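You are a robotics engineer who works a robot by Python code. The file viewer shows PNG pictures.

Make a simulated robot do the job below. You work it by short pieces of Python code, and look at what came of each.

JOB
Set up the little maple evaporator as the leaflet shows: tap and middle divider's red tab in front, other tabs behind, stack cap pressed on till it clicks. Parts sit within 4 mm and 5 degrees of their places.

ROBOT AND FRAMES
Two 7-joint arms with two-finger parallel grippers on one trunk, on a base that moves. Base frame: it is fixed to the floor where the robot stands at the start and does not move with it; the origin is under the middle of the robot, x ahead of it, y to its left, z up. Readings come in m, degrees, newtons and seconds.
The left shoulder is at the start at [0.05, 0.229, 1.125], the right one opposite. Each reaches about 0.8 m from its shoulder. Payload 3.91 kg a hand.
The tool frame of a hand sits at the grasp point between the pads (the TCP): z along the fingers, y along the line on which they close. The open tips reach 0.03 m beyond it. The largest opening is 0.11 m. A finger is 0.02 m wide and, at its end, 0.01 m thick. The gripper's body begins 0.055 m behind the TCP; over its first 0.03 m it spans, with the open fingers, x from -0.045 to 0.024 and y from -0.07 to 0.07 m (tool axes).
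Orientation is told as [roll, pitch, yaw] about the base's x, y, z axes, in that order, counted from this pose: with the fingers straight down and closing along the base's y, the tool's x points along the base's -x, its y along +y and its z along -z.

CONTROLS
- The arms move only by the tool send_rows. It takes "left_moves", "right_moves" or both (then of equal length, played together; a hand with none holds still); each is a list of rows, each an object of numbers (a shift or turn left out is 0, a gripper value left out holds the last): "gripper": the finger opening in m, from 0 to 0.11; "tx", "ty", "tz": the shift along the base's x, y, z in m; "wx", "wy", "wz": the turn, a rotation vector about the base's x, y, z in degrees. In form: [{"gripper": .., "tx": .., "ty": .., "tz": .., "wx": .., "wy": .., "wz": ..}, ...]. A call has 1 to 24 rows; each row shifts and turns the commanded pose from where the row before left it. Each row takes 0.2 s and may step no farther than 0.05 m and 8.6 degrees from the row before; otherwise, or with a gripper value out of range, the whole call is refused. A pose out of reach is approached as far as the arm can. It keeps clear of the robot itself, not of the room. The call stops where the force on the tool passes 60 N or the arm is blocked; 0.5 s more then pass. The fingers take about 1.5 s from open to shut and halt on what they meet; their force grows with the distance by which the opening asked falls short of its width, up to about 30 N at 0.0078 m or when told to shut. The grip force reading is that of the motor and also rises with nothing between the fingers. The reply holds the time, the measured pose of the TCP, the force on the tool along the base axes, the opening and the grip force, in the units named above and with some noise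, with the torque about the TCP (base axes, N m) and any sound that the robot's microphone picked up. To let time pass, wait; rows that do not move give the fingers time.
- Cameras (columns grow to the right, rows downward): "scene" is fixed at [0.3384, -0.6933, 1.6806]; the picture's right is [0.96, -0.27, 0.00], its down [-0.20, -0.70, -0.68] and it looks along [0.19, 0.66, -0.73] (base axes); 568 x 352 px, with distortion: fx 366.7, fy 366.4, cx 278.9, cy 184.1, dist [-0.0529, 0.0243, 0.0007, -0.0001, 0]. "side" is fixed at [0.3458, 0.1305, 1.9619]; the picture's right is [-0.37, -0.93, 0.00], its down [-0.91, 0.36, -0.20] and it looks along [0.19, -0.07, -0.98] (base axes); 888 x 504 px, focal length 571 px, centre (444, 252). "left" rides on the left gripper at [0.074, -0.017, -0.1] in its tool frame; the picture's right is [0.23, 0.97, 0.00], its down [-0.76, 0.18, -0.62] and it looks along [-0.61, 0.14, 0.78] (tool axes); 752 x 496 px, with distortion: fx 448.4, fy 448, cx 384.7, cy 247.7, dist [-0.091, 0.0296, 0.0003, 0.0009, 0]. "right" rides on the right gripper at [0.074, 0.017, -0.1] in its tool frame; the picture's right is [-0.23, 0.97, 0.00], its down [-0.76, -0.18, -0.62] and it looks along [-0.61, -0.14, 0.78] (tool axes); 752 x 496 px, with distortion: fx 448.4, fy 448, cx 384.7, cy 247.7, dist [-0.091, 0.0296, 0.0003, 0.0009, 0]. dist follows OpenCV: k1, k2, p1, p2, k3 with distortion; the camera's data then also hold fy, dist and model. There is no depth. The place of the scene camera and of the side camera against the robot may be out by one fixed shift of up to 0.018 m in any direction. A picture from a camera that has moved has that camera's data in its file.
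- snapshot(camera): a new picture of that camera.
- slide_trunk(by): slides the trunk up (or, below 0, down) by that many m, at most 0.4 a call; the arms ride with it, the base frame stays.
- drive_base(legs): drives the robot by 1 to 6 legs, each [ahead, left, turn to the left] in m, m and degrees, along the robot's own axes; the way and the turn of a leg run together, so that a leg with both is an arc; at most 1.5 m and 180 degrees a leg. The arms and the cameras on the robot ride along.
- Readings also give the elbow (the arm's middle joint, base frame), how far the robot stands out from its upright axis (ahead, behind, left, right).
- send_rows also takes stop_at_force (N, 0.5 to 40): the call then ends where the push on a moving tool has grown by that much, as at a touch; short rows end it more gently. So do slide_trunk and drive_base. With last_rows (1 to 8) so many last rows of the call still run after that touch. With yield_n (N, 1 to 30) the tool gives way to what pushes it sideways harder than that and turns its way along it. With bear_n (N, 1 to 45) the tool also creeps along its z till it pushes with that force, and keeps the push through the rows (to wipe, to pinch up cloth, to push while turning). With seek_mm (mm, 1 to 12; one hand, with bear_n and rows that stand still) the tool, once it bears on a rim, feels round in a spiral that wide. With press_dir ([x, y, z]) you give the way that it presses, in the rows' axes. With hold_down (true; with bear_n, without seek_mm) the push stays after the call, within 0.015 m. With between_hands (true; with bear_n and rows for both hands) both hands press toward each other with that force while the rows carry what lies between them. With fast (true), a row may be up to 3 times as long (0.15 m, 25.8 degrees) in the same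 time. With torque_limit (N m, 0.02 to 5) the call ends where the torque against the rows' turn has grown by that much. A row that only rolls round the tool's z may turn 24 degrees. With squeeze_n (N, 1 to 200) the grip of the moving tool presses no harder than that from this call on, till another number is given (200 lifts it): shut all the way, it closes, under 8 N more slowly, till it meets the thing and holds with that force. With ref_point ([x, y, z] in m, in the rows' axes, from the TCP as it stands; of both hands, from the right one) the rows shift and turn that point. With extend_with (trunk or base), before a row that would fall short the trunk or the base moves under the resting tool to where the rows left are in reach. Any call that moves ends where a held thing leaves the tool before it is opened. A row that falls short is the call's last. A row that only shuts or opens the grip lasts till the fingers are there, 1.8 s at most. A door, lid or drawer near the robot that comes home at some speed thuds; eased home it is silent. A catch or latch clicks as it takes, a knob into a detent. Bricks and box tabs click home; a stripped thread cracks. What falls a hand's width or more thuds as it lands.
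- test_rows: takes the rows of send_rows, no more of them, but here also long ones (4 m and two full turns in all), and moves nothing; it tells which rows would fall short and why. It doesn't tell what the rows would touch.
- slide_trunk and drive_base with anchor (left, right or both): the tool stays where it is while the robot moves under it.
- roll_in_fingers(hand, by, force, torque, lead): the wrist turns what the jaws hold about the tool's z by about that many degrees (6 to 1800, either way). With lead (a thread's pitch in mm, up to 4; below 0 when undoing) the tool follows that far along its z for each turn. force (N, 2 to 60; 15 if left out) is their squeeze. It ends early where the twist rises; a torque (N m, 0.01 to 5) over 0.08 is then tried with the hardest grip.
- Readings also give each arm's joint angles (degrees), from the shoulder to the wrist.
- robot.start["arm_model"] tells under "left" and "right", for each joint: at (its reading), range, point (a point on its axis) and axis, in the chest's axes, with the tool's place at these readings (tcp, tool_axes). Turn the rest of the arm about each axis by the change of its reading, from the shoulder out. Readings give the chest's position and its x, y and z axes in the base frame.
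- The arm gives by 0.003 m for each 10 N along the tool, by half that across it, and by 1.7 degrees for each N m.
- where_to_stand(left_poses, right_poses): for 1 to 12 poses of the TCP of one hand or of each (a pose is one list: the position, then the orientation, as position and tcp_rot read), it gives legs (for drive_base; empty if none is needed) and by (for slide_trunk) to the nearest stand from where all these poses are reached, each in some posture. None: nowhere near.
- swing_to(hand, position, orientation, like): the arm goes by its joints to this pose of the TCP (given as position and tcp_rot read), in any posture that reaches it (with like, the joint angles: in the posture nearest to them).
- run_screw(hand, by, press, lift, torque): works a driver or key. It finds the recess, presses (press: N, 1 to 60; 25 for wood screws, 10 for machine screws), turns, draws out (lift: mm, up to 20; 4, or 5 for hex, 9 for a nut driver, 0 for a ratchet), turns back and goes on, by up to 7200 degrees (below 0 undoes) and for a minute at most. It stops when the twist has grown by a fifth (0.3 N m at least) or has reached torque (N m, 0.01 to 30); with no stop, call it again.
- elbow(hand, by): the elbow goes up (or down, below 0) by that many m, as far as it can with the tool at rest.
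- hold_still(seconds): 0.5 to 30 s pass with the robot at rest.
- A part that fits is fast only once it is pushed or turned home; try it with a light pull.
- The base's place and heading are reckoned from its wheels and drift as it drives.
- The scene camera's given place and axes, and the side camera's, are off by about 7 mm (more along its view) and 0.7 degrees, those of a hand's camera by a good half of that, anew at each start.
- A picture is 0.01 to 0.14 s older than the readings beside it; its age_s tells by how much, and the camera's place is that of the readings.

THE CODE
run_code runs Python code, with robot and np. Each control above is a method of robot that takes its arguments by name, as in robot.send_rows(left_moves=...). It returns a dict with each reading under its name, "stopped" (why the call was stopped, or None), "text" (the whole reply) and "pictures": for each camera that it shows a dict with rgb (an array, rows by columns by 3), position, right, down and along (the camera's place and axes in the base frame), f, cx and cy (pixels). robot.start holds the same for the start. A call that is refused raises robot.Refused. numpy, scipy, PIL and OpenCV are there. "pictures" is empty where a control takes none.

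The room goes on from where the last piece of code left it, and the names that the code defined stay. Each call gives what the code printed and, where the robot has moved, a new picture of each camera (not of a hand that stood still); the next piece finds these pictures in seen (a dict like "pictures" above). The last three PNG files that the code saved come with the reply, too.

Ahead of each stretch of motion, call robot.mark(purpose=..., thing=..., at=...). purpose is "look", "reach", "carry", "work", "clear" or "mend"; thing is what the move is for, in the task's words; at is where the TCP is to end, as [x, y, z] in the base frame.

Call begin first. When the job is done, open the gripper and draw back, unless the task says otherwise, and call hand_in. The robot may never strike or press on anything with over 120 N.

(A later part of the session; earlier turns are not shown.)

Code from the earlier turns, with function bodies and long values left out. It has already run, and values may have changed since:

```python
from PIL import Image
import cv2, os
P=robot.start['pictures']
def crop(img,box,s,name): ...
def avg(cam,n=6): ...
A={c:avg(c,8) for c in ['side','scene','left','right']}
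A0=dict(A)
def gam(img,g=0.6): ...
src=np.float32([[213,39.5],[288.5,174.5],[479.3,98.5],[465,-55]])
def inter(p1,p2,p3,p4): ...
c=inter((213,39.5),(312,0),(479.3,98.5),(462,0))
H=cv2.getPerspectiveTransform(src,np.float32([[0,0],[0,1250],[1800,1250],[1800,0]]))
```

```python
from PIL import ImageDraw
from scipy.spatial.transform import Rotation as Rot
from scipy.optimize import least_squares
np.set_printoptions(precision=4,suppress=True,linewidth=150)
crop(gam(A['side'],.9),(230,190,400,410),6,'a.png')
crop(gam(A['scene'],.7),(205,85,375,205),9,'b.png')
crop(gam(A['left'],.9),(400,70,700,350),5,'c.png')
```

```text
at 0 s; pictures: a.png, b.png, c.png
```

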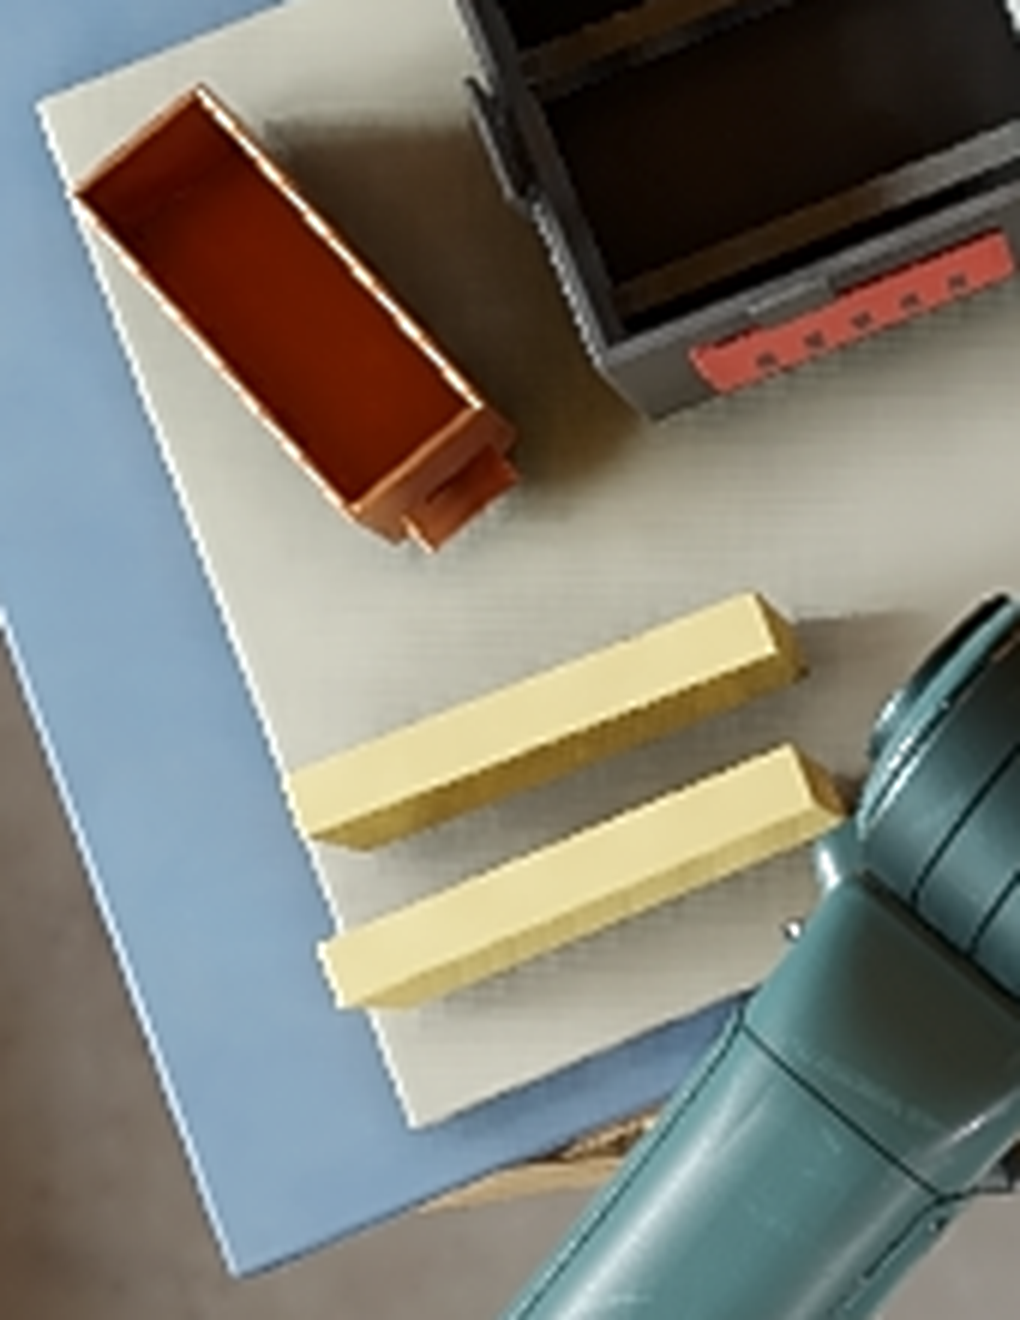

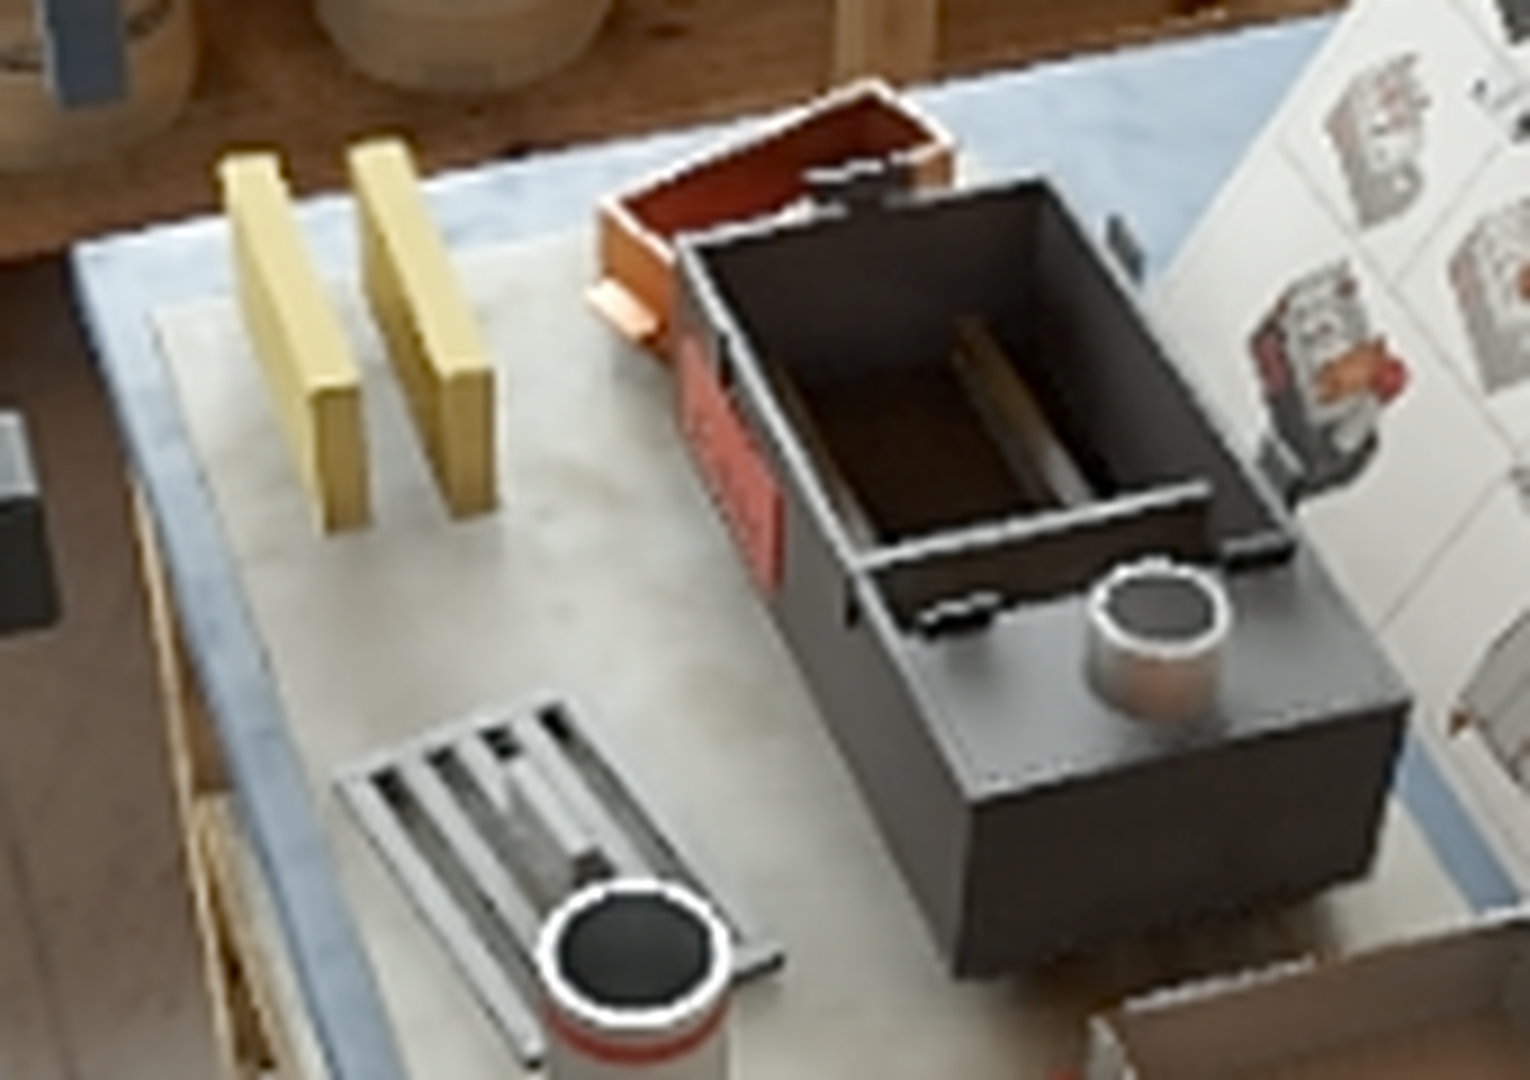

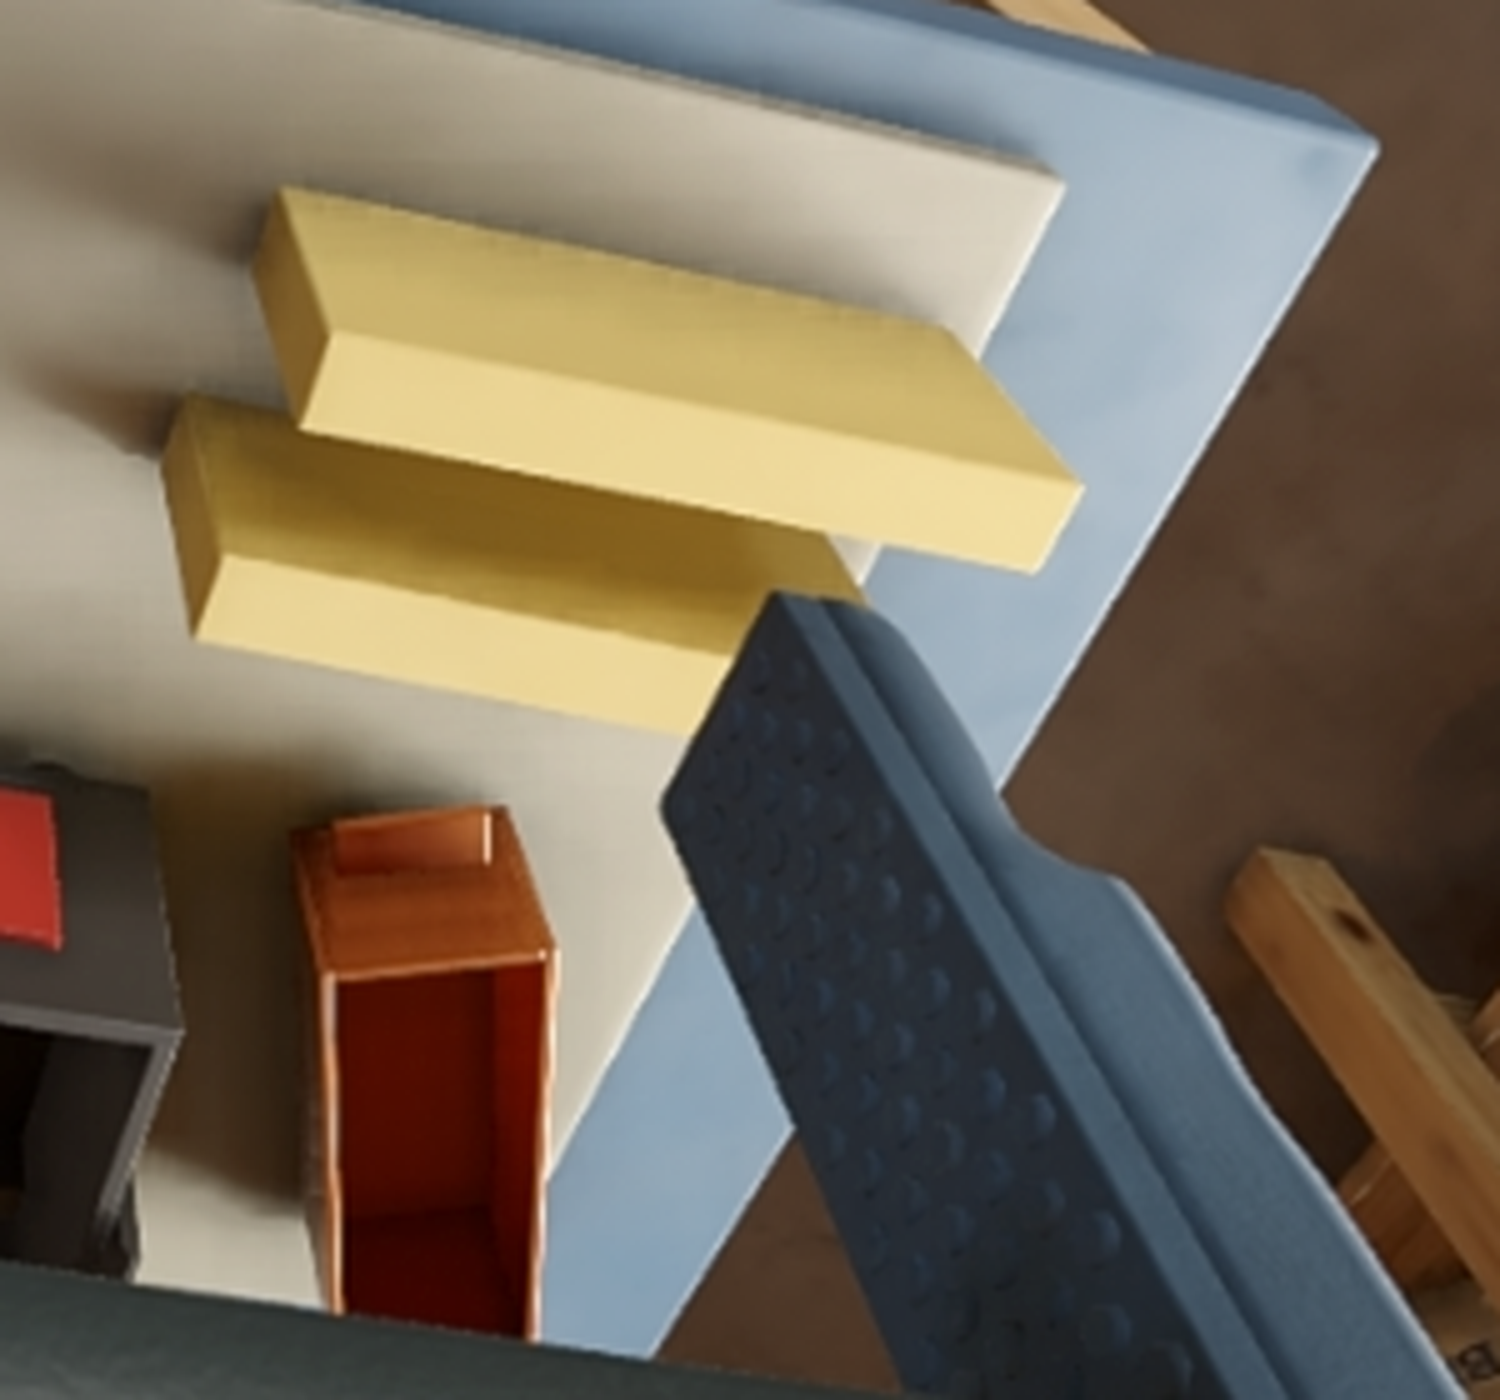

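```python
V={}  # view name -> (camname, pic)
for c in A0: V[c+'0']=(c,A0[c])
CAL={c:np.zeros(6) for c in ['side','scene','left','right']}  # rotvec (cam frame), shift (cam frame)
VOFF={}
def campose(cam,p,cal=None,vo=None):
    cal=CAL[cam] if cal is None else cal
    R=np.array([p['right'],p['down'],p['along']]).T
    U,_,Vt=np.linalg.svd(R);R=U@Vt
    t=np.array(p['position'])+R@cal[3:]; R=R@Rot.from_rotvec(cal[:3]).as_matrix()
    if vo is not None: t=t+vo[3:]; R=Rot.from_rotvec(vo[:3]).as_matrix()@R
    return R,t
def _proj(p,R,t,X):
    X=np.atleast_2d(X); c=(X-t)@R; x=c[:,0]/c[:,2];y=c[:,1]/c[:,2]
    if 'dist' in p:
        k1,k2,p1,p2,k3=p['dist'];r2=x*x+y*y;d=1+k1*r2+k2*r2*r2+k3*r2**3
        x,y=x*d+2*p1*x*y+p2*(r2+2*x*x),y*d+p1*(r2+2*y*y)+2*p2*x*y
    return np.c_[p['f']*x+p['cx'],p.get('fy',p['f'])*y+p['cy']]
def proj(v,X):
    cam,p=V[v];R,t=campose(cam,p,None,VOFF.get(v));return _proj(p,R,t,X)
def ray(v,uv):
    cam,p=V[v];R,t=campose(cam,p,None,VOFF.get(v))
    K=np.array([[p['f'],0,p['cx']],[0,p.get('fy',p['f']),p['cy']],[0,0,1]])
    n=cv2.undistortPoints(np.array([[uv]],float),K,np.array(p.get('dist',np.zeros(5)),float))[0,0]
    d=R@np.array([n[0],n[1],1]);return t,d/np.linalg.norm(d)
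def onz(v,uv,z):
    t,d=ray(v,uv);return t+d*(z-t[2])/d[2]
def tri(obs):
    M=np.zeros((3,3));b=np.zeros(3)
    for v,uv in obs:
        t,d=ray(v,uv);Q=np.eye(3)-np.outer(d,d);M+=Q;b+=Q@t
    return np.linalg.solve(M,b)
def C(v,x0,y0,s): return lambda X,Y:(v,np.array([x0+X/s,y0+Y/s]))
sa=C('side0',230,100,5);sb=C('side0',460,50,5);sc=C('side0',230,190,6)
na=C('scene0',210,85,5);nb=C('scene0',205,85,9)
la=C('left0',0,0,2.6);lb=C('left0',400,70,5);ra=C('right0',130,100,3)
OBS={
'matFL':[sc(414,1131),nb(152,315),lb(1067,183)],
'tabFL':[sc(237,1278),nb(72,246),lb(1381,149)],
'matFR':[sb(1234,768),ra(30,388)],
'matBR':[sb(824,9),na(1175,1100)],
'b1FR':[sc(815,806),nb(308,390),lb(331,332)],
'b1BR':[sc(790,743),nb(361,382),lb(301,428)],
'b1FL':[sc(342,1009),nb(220,160),lb(1085,486)],
'b1BL':[sc(317,944),nb(275,151),lb(1033,574)],
'b1FRb':[nb(324,535),lb(282,186)],
'b2FR':[sc(777,652),nb(441,375),lb(226,553)],
'b2BR':[sc(752,591),nb(494,367),lb(195,638)],
'b2FL':[sc(309,837),nb(347,148)],
'b2BL':[sc(283,777),nb(403,139)],
'b2FRb':[sc(808,673),nb(452,521),lb(190,394)],
'aFL':[sa(503,747),nb(675,240),lb(184,1032)],
'aBL':[sa(358,388),nb(1046,175)],
'aFR':[sa(1272,437),nb(970,802)],
'aBR':[sa(1113,90),nb(1411,699)],
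'aFLb':[sc(654,422),lb(150,790)],
'aFRb':[sa(1260,505),nb(952,978),ra(1213,560)],
'hFL':[sc(350,518),nb(596,205),lb(556,947)],
'hFR':[sc(487,407),lb(322,970)],
'hBL':[sc(72,193),nb(876,79)],
'hBR':[sc(200,84),nb(953,146)],
'gFR':[sa(1366,848),la(453,152),ra(1232,222),nb(528,1060)],
'gBR':[sa(1228,652),ra(1298,436),nb(786,955)],
'gBL':[sa(908,862),la(882,386),ra(1726,287),nb(565,692)],
'gFL':[la(865,139),ra(1716,42),nb(332,778)],
'd1F':[sb(713,920),ra(657,399),na(336,810)],
'd2F':[sb(905,836),ra(412,449),na(388,950)],
'd3F':[sb(1095,755),na(446,1108)],
'd1B':[sb(543,585),na(605,737)],
'd2B':[sb(733,508),na(670,869)],
'd3B':[sb(922,430),na(743,1016)],
'd1Fb':[sb(672,958),ra(667,292),na(337,872)],
'd2Fb':[sb(853,880),ra(448,343),na(390,1010)],
'pFL':[sb(217,621),na(582,565)],
'pFR':[sb(746,402),na(767,906)],
'pBL':[sb(56,287),na(822,506)],
'pBR':[sb(579,81),na(1039,823)],
}
PT={}
def bundle(verbose=True):
    names=[n for n in OBS if len(OBS[n])>=2]; cams=list(CAL)
    hv=sorted({v for n in names for v,_ in OBS[n] if V[v][0] in('left','right')})
    x0=np.r_[np.concatenate([CAL[c] for c in cams]),np.concatenate([VOFF.get(v,np.zeros(6)) for v in hv]),np.concatenate([tri(OBS[n]) for n in names])]
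    byv={}
    for i,n in enumerate(names):
        for v,uv in OBS[n]: byv.setdefault(v,[]).append((i,uv))
    byv={v:(np.array([i for i,_ in l]),np.array([u for _,u in l])) for v,l in byv.items()}
    def unpack(x):
        cal={c:x[6*i:6*i+6] for i,c in enumerate(cams)};o=24
        vo={v:x[o+6*i:o+6*i+6] for i,v in enumerate(hv)};o+=6*len(hv)
        return cal,vo,x[o:].reshape(-1,3)
    def res(x):
        cal,vo,X=unpack(x);r=[]
        for v,(idx,uv) in byv.items():
            cam,p=V[v];R,t=campose(cam,p,cal[cam],vo.get(v));r.append(((_proj(p,R,t,X[idx])-uv)/(0.5 if v in vo else 0.35)).ravel())
        for c in cams:
            s=(np.r_[[np.radians(.5)]*3,[.012]*3] if c in('side','scene') else np.r_[[np.radians(.3)]*3,[.0025]*3]);r.append(cal[c]/s)
        for v in hv: r.append(vo[v]/np.r_[[np.radians(.06)]*3,[.0004]*3])
        r.append(EXTRA(dict(zip(names,X)),cal))
        return np.concatenate(r)
    s=least_squares(res,x0,loss='soft_l1',f_scale=2,x_scale='jac')
    cal,vo,X=unpack(s.x);CAL.update(cal);VOFF.update(vo);PT.update(zip(names,X))
    for c in cams: print(c,np.degrees(CAL[c][:3]).round(2),(CAL[c][3:]*1000).round(1))
    for n in names:
        if verbose is True or (verbose and any(n.startswith(k) for k in verbose)): print(n,PT[n],[round(float(np.linalg.norm(proj(v,PT[n])[0]-uv)),1) for v,uv in OBS[n]])
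def EXTRA(P,cal):
    r=[]
    for g in [['matFL','matFR','matBR','b1FRb','b2FRb','d1Fb','d2Fb'],['aFL','aBL','aFR','aBR'],['pFL','pFR','pBL','pBR'],['gFL','gFR','gBL','gBR'],['hFL','hFR','hBL','hBR'],['b1FR','b1BR','b1FL','b1BL','b2FR','b2BR','b2FL','b2BL'],['d1F','d2F','d3F','d1B','d2B','d3B']]:
        z=np.array([P[n][2] for n in g]);r+=list((z-z.mean())/.0003)
    return np.array(r)
bundle()
for a,b in [('b1FR','b1FL'),('b1FR','b1BR'),('aFL','aBL'),('aFL','aFR'),('pFL','pFR'),('pFL','pBL'),('gFL','gFR'),('gFL','gBL'),('hFL','hFR'),('hFL','hBL'),('d1F','d1B'),('d2F','d2B'),('d3F','d3B')]:
    d=PT[b]-PT[a];print(a,b,round(np.linalg.norm(d),4),round(np.degrees(np.arctan2(d[1],d[0])),2))
```

```text
side [ 0.25 -0.03 -0.15] [7.7 4.5 8. ]
scene [-0.53 -0.04  0.04] [  1.8   7.1 -21.6]
left [ 0.09 -0.15  0.22] [-0.7  0.6 -1.9]
right [-0.07 -0.   -0.29] [ 2.  -0.7  1.7]
matFL [0.4283 0.3784 0.8701] [0.2, 0.6, 0.3]
tabFL [0.4068 0.4454 0.8612] [0.2, 0.5, 0.4]
matFR [ 0.4525 -0.4771  0.8701] [0.3, 0.4]
matBR [ 0.8117 -0.4678  0.8702] [0.1, 0.1]
b1FR [0.4678 0.2221 0.94  ] [0.2, 0.2, 0.3]
b1BR [0.4872 0.2228 0.9399] [0.3, 0.1, 0.3]
b1FL [0.4632 0.3705 0.94  ] [0.2, 0.3, 0.2]
b1BL [0.4833 0.371  0.94  ] [0.2, 0.5, 0.4]
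b1FRb [0.4679 0.2224 0.8702] [0.2, 0.1]
b2FR [0.5149 0.2174 0.94  ] [0.1, 0.2, 0.1]
b2BR [0.5345 0.2176 0.9399] [0.4, 0.2, 0.4]
b2FL [0.5134 0.364  0.94  ] [0.2, 0.5]
b2BL [0.5335 0.3655 0.94  ] [0.2, 0.5]
b2FRb [0.5164 0.2175 0.8702] [0.3, 0.1, 0.3]
aFL [0.6093 0.2343 0.9683] [1.2, 0.3, 0.9]
aBL [0.7553 0.238  0.9683] [0.2, 0.5]
aFR [ 0.617  -0.0632  0.9682] [0.1, 0.2]
aBR [ 0.7639 -0.0595  0.9683] [0.3, 0.5]
aFLb [0.6068 0.234  0.8874] [0.1, 0.1]
aFRb [ 0.6162 -0.0642  0.886 ] [0.2, 0.3, 0.4]
hFL [0.6034 0.3257 0.9237] [0.2, 0.3, 0.2]
hFR [0.6213 0.276  0.9237] [0.2, 0.2]
hBL [0.7328 0.3743 0.9238] [0.2, 0.7]
hBR [0.7513 0.3263 0.9237] [0.1, 0.4]
gFR [ 0.4768 -0.053   0.8762] [0.9, 0.6, 1.6, 0.6]
gBR [ 0.5693 -0.0312  0.8764] [0.5, 0.4, 0.3]
gBL [0.536  0.1146 0.8763] [0.6, 0.6, 0.2, 1.4]
gFL [0.4424 0.0929 0.8763] [0.4, 0.3, 0.6]
d1F [ 0.4655 -0.2388  0.9293] [0.3, 0.5, 0.2]
d2F [ 0.4678 -0.3189  0.9293] [0.1, 0.0, 0.2]
d3F [ 0.4701 -0.3985  0.9292] [0.2, 0.2]
d1B [ 0.6072 -0.2343  0.9292] [0.1, 0.2]
d2B [ 0.6091 -0.3143  0.9292] [0.2, 0.2]
d3B [ 0.6113 -0.3946  0.9292] [0.0, 0.0]
d1Fb [ 0.4649 -0.2389  0.8702] [0.3, 0.2, 0.3]
d2Fb [ 0.4681 -0.3187  0.8701] [0.7, 0.2, 0.6]
pFL [ 0.6419 -0.1163  0.9186] [0.2, 0.3]
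pFR [ 0.6495 -0.3414  0.9186] [0.1, 0.1]
pBL [ 0.7914 -0.111   0.9185] [0.3, 0.8]
pBR [ 0.7982 -0.3372  0.9187] [0.2, 0.3]
b1FR b1FL 0.1484 91.78
b1FR b1BR 0.0195 2.17
aFL aBL 0.1461 1.42
aFL aFR 0.2976 -88.52
pFL pFR 0.2252 -88.06
pFL pBL 0.1496 2.02
gFL gFR 0.1499 -76.74
gFL gBL 0.0961 13.05
hFL hFR 0.0528 -70.22
hFL hBL 0.1382 20.58
d1F d1B 0.1418 1.83
d2F d2B 0.1413 1.85
d3F d3B 0.1413 1.58
at 0 s; pictures: none, as the robot has not moved
```

```python
crop(gam(A['side'],.45),(295,110,495,270),9,'a.png')
crop(gam(A['scene'],.45),(270,95,370,200),12,'b.png')
crop(gam(A['left'],.45),(160,180,450,335),6,'c.png')
```

```text
at 0 s; pictures: a.png, b.png, c.png
```

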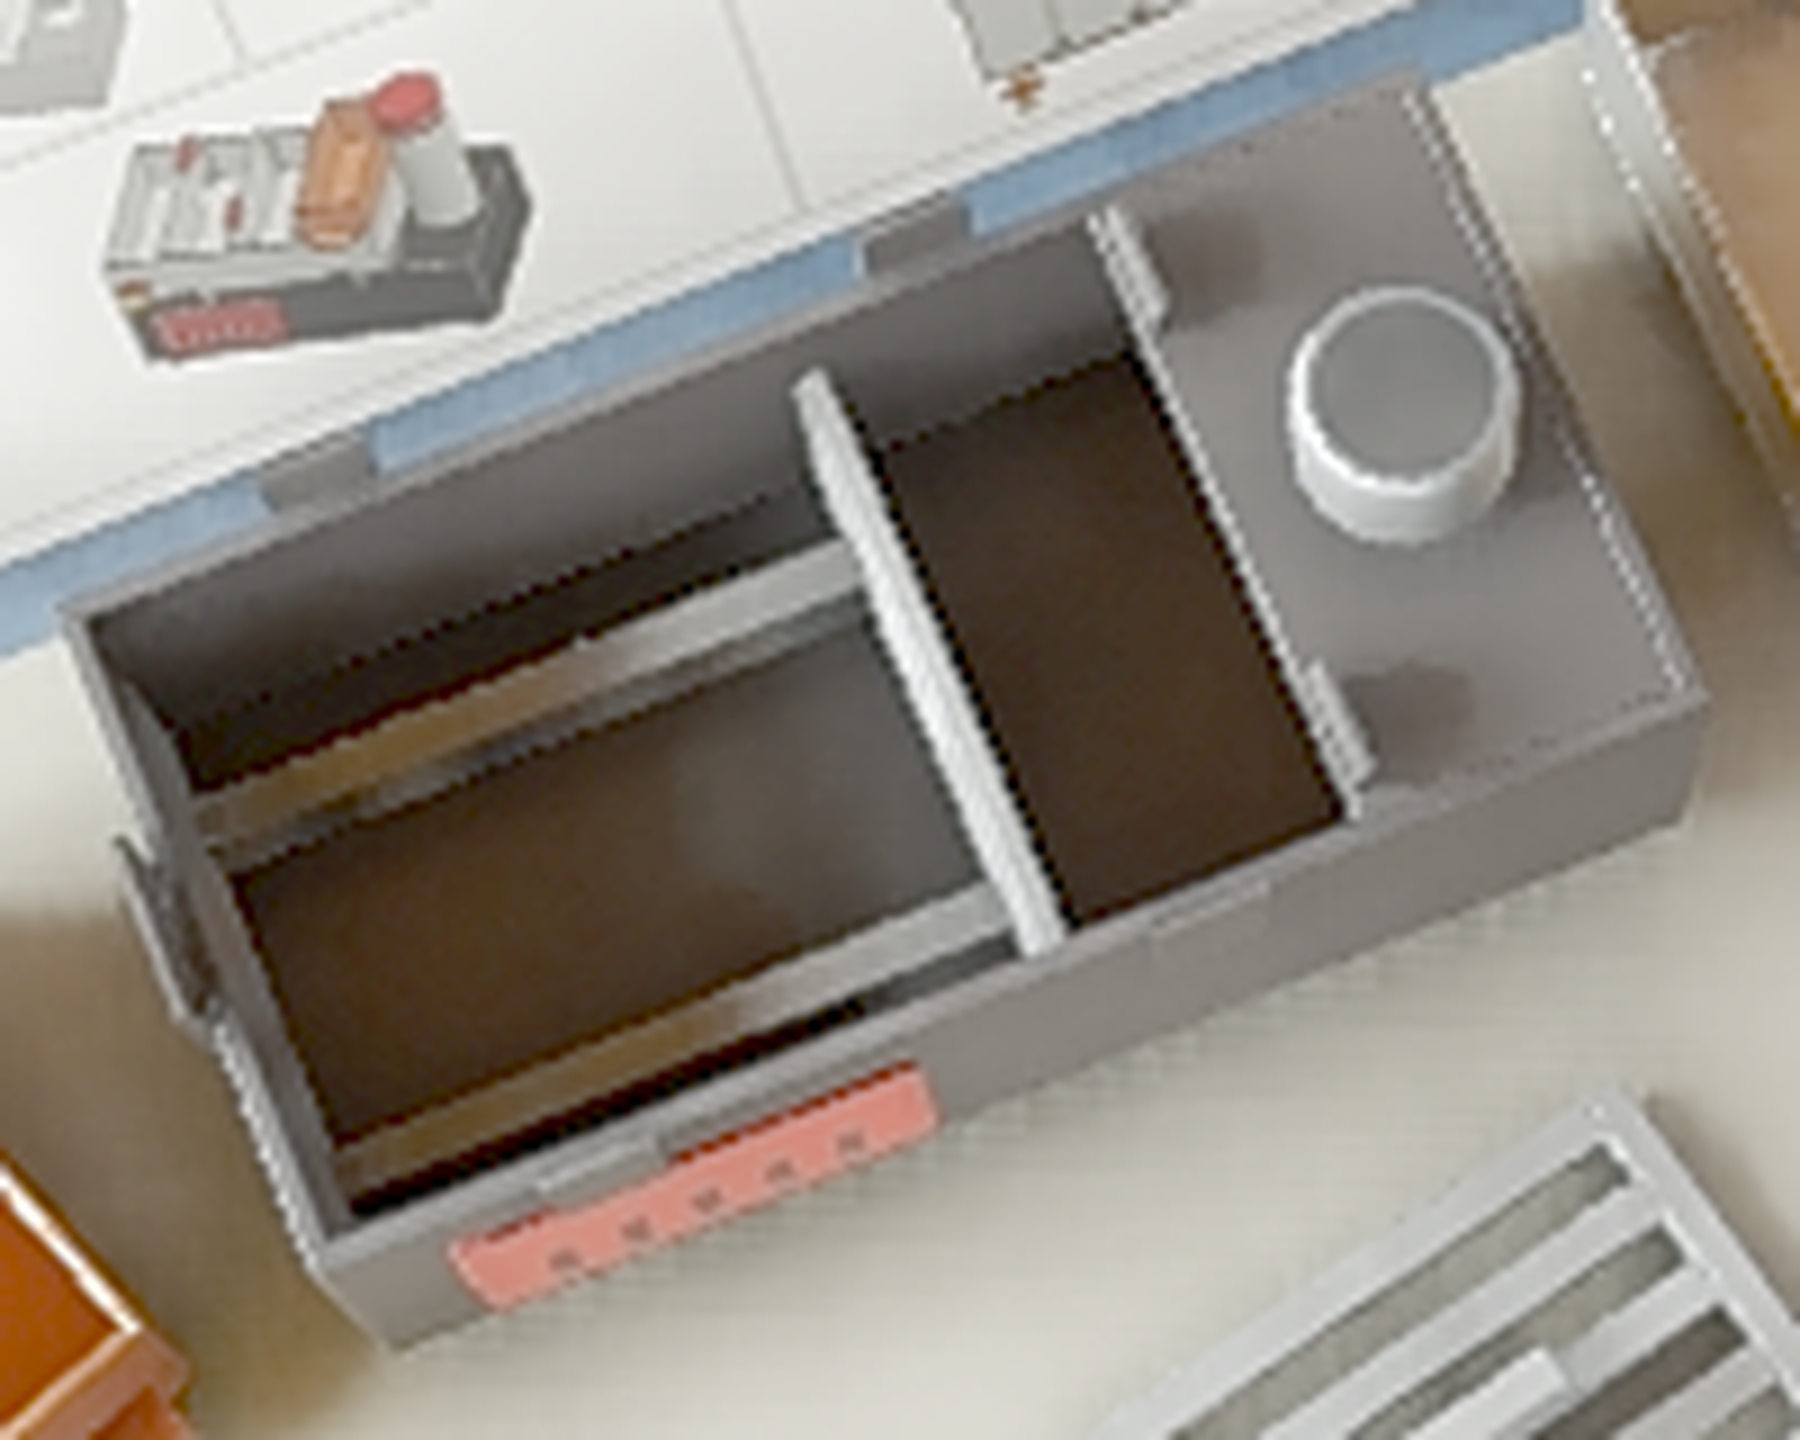

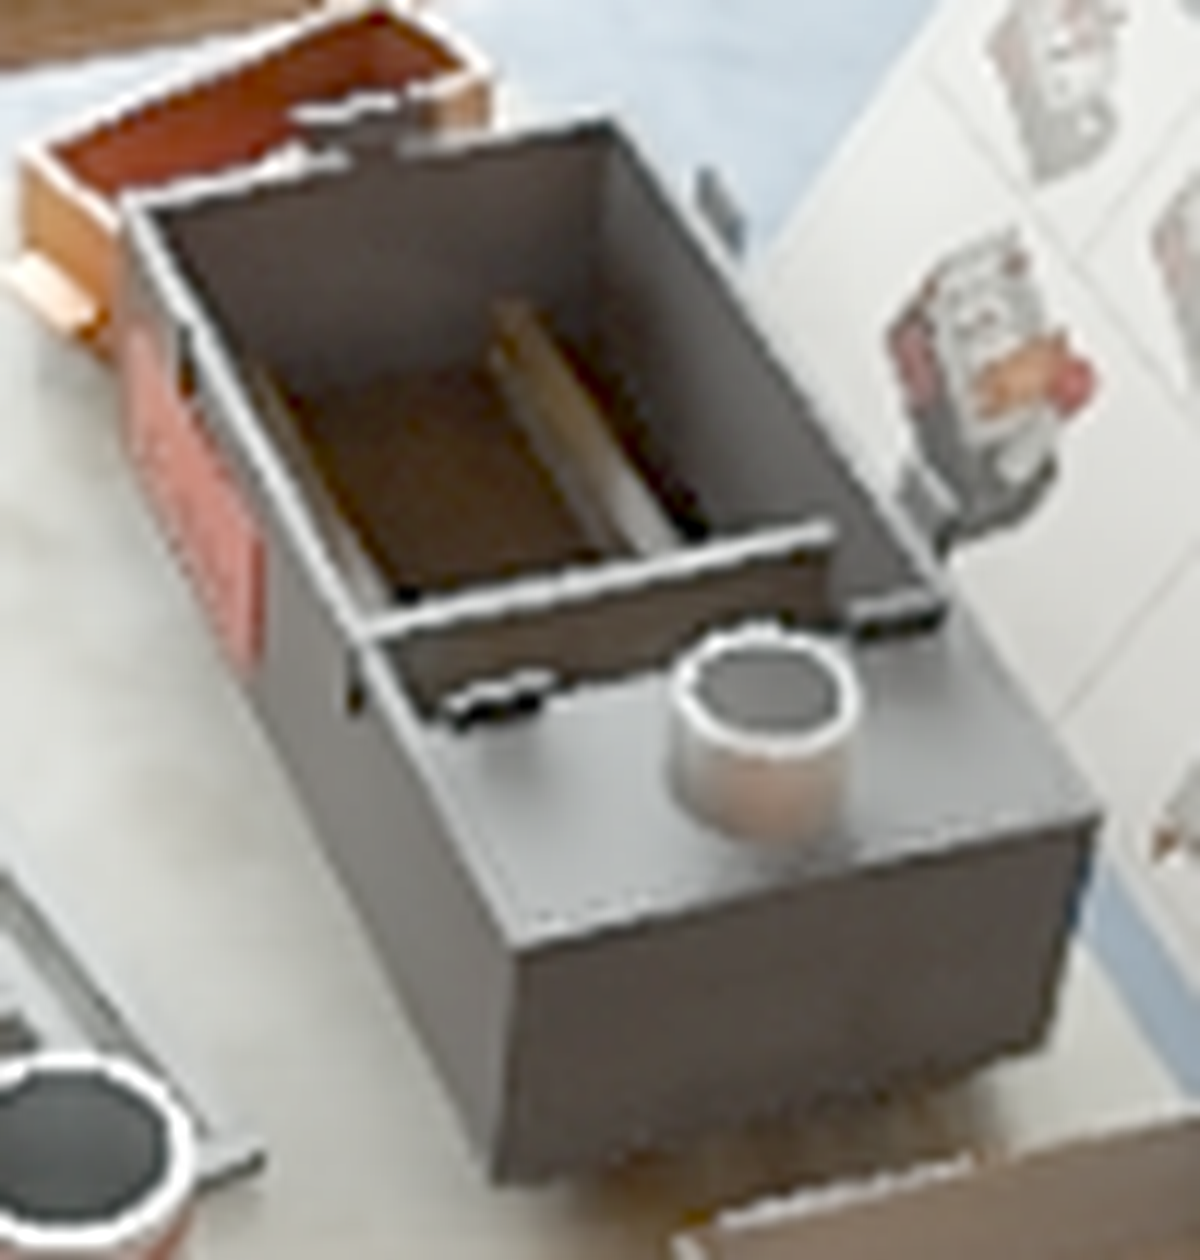

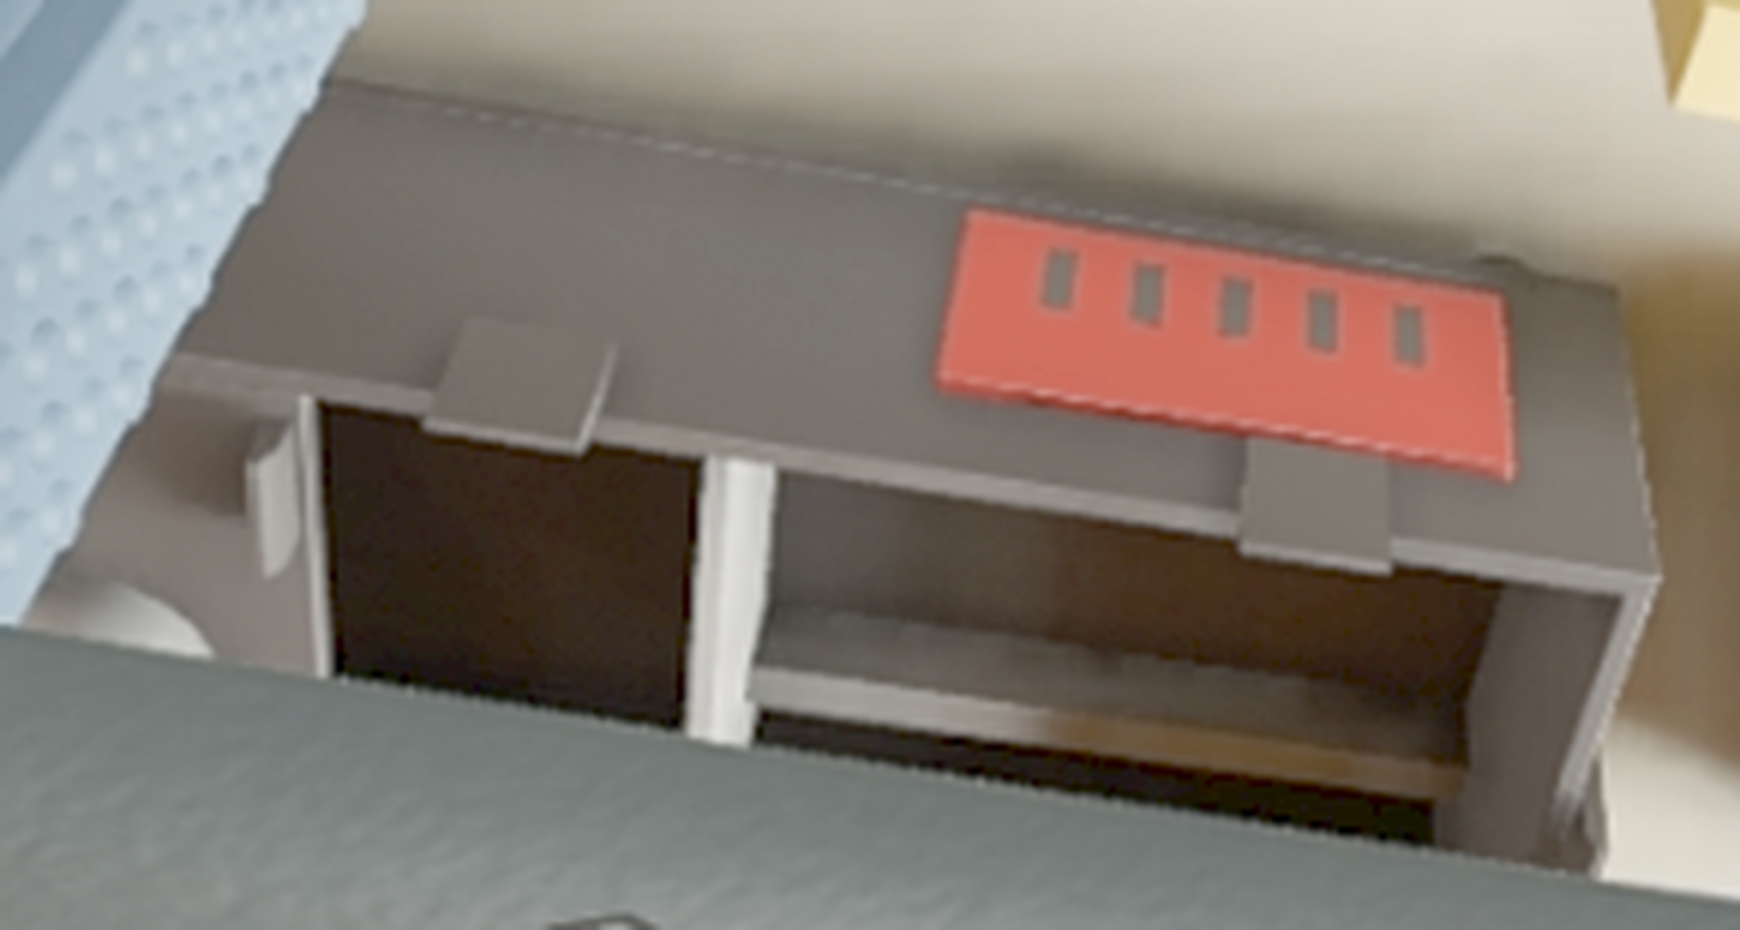

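```python
sd=C('side0',295,110,9);nc=C('scene0',270,95,12);lc=C('left0',160,180,6)
OBS['aFL']=[sd(322,1262),nc(120,198),lc(1663,577)]
OBS['aBL']=[sd(56,607),nc(615,112)]
OBS['aFR']=[sd(1706,695),nc(513,952)]
OBS['aBR']=[sd(1417,70),nc(1102,812)]
bundle(['a'])
def archframe():
    global AC,AY,RA
    AC=np.mean([PT[n] for n in ['aFL','aBL','aFR','aBR']],0)
    d=PT['aFL']+PT['aBL']-PT['aFR']-PT['aBR'];AY=np.degrees(np.arctan2(d[1],d[0]))-90
    RA=Rot.from_euler('z',AY,degrees=True).as_matrix();print('arch',AC,AY)
archframe()
def toA(X): return (np.array(X)-[AC[0],AC[1],0])@RA
def frA(X): return np.array(X)@RA.T+[AC[0],AC[1],0]
def onA(v,uv,ax,val):
    t,d=ray(v,uv);t=toA(t);d=d@RA;return t+d*(val-t[ax])/d[ax]
for n in ['aFL','aBL','aFR','aBR']: print(n,toA(PT[n]))
print('inner BL',onA(*sd(88,622),2,AC[2]),'inner FL',onA(*lc(1622,598),2,AC[2]),onA(*sd(330,1238),2,AC[2]))
print('rail B top back L',toA(tri([sd(193,795),nc(528,302),lc(1462,797)])))
print('rail B top front L',toA(tri([sd(212,846),nc(492,310),lc(1466,765)])))
print('rail B top back R',toA(tri([sd(842,535),lc(752,702)])))
print('rail B top front R',toA(tri([sd(863,582),lc(752,667)])))
print('rail B bot front L',toA(tri([sd(228,880),lc(1472,695)])))
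print('rail B bot front R',toA(tri([sd(872,620),lc(768,603)])))
print('bridge top back R',toA(tri([sd(822,365),nc(833,533)])))
for uv in [(330,1143),(350,1195),(985,882),(1010,932)]: print('rail F',onA(*sd(*uv),2,.912))
print('floor back',onA(*sd(178,728),2,.89),onA(*sd(1135,350),2,.89))
print('collar',toA(tri([sd(1408,385),nc(765,690)])))
print('deck edge',onA(*sd(1090,218),2,AC[2]),onA(*sd(1345,815),2,AC[2]))
print('tabF1',toA(tri([sd(537,1185),lc(1391,568)])),toA(tri([sd(655,1140),lc(1240,545)])))
print('tabF2',toA(tri([sd(1152,930),lc(582,450)])),toA(tri([sd(1268,885),lc(422,425)])))
print('tabR',toA(tri([sd(1372,770),nc(445,708),lc(247,460)])),toA(tri([sd(1322,660),nc(555,685),lc(262,578)])))
print('tabL',toA(tri([sd(115,840),nc(430,88)])),toA(tri([sd(185,1020),nc(295,112)])))
print('leaflet TL',tri([('side0',(213,39.3)),('scene0',(381.5,47))]),'BL',tri([('side0',(288.5,175)),('scene0',(331,122))]),'BR',tri([('side0',(479.3,98.7)),('scene0',(388.3,203.5))]))
print('stack top',tri([sb(453,907),na(329,530)]),tri([sb(453,907),na(329,530),ra(1071,585)]))
print('cap',tri([sb(852,350),na(832,1012)]))
```

```text
side [ 0.25 -0.03 -0.15] [7.8 4.5 8. ]
scene [-0.55 -0.03  0.03] [  1.7   6.8 -21.8]
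left [ 0.09 -0.15  0.22] [-0.7  0.6 -1.8]
right [-0.07 -0.   -0.29] [ 2.  -0.7  1.6]
aFL [0.6086 0.2345 0.9684] [0.9, 0.4, 0.9]
aBL [0.7558 0.2385 0.9683] [0.3, 0.6]
aFR [ 0.617  -0.0636  0.9683] [0.2, 0.4]
aBR [ 0.7643 -0.0595  0.9683] [0.2, 0.4]
aFLb [0.6069 0.234  0.8873] [0.1, 0.1]
aFRb [ 0.6162 -0.0643  0.886 ] [0.2, 0.3, 0.4]
arch [0.6864 0.0875 0.9683] 1.6295119368833753
aFL [-0.0736  0.1492  0.9684]
aBL [0.0736 0.149  0.9683]
aFR [-0.0737 -0.1491  0.9683]
aBR [ 0.0737 -0.1491  0.9683]
inner BL [0.0686 0.1442 0.9683] inner FL [-0.0678  0.1445  0.9683] [-0.0692  0.1445  0.9683]
rail B top back L [0.0479 0.1439 0.9095]
rail B top front L [0.0362 0.1431 0.9103]
rail B top back R [ 0.0484 -0.006   0.909 ]
rail B top front R [ 0.036  -0.0062  0.9112]
rail B bot front L [0.0349 0.1446 0.89  ]
rail B bot front R [ 0.0332 -0.0057  0.8947]
bridge top back R [ 0.0698 -0.0134  0.946 ]
rail F [-0.0345  0.1429  0.912 ]
rail F [-0.0466  0.143   0.912 ]
rail F [-0.0359 -0.0039  0.912 ]
rail F [-0.048  -0.0046  0.912 ]
floor back [0.0712 0.1423 0.89  ] [ 0.0701 -0.0814  0.89  ]
collar [-0.0004 -0.1149  0.9985]
deck edge [ 0.0696 -0.0746  0.9683] [-0.068  -0.0725  0.9683]
tabF1 [-0.0788  0.1021  0.9818] [-0.0797  0.0774  0.9826]
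tabF2 [-0.079  -0.0276  0.983 ] [-0.0799 -0.0522  0.984 ]
tabR [-0.0657 -0.0808  0.9817] [-0.0391 -0.0806  0.9808]
tabL [0.0174 0.1533 0.9841] [-0.0221  0.1534  0.9844]
leaflet TL [0.9638 0.2779 1.1252] BL [0.8174 0.2742 0.8536] BR [ 0.8281 -0.1459  0.8657]
stack top [ 0.4921 -0.1304  1.0093] [ 0.492  -0.1302  1.0083]
cap [ 0.6588 -0.3952  0.9069]
at 0 s; pictures: none, as the robot has not moved
```

```python
Lp=[[0.475,0.29,0.963,0,0,91.7],[0.745,0.152,1.0,0,0,91.6],[0.745,0.152,1.1,0,0,91.6],[0.506,0.03,0.91,0,0,103],[0.686,0.157,0.95,0,0,91.6],[0.677,0.325,0.93,0,0,20],[0.688,0.04,1.06,0,0,1.6]]
Rp=[[0.647,-0.2,0.91,0,0,-88],[0.612,0.15,1.01,0,0,-88],[0.54,-0.39,0.93,0,0,1.6],[0.684,0.18,1.04,0,0,1.6],[0.684,0.18,1.11,0,0,1.6],[0.49,-0.13,1.0,0,0,0],[0.69,-0.027,1.18,0,0,0],[0.659,-0.395,0.91,0,0,0]]
print(robot.where_to_stand(left_poses=Lp,right_poses=Rp))
print(robot.where_to_stand(left_poses=Lp))
for z in [0.0,0.2,0.4,0.6,0.8]:
    print(z,onz('side0',(457,422),z),onz('side0',(562,381),z))
crop(gam(A['scene'],.6),(0,0,300,352),4,'a.png')
crop(gam(A['side'],.7),(380,230,888,504),3,'b.png')
```

```text
{'stopped': None, 'text': 'legs: None\nby: None', 'legs': None, 'by': None, 'pictures': {}}
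{'stopped': None, 'text': 'legs: [[0.075, 0.075, 0.0], [0.0, 0.0, -60.0]]\nby: 0.0', 'legs': [[0.075, 0.075, 0.0], [0.0, 0.0, -60.0]], 'by': 0.0, 'pictures': {}}
0.0 [0.1752 0.1433 0.    ] [ 0.169  -0.2314  0.    ]
0.2 [0.1921 0.1413 0.2   ] [ 0.1866 -0.195   0.2   ]
0.4 [0.209  0.1394 0.4   ] [ 0.2041 -0.1586  0.4   ]
0.6 [0.2259 0.1375 0.6   ] [ 0.2216 -0.1222  0.6   ]
0.8 [0.2428 0.1355 0.8   ] [ 0.2392 -0.0857  0.8   ]
at 0 s; pictures: scene, side, a.png, b.png
```

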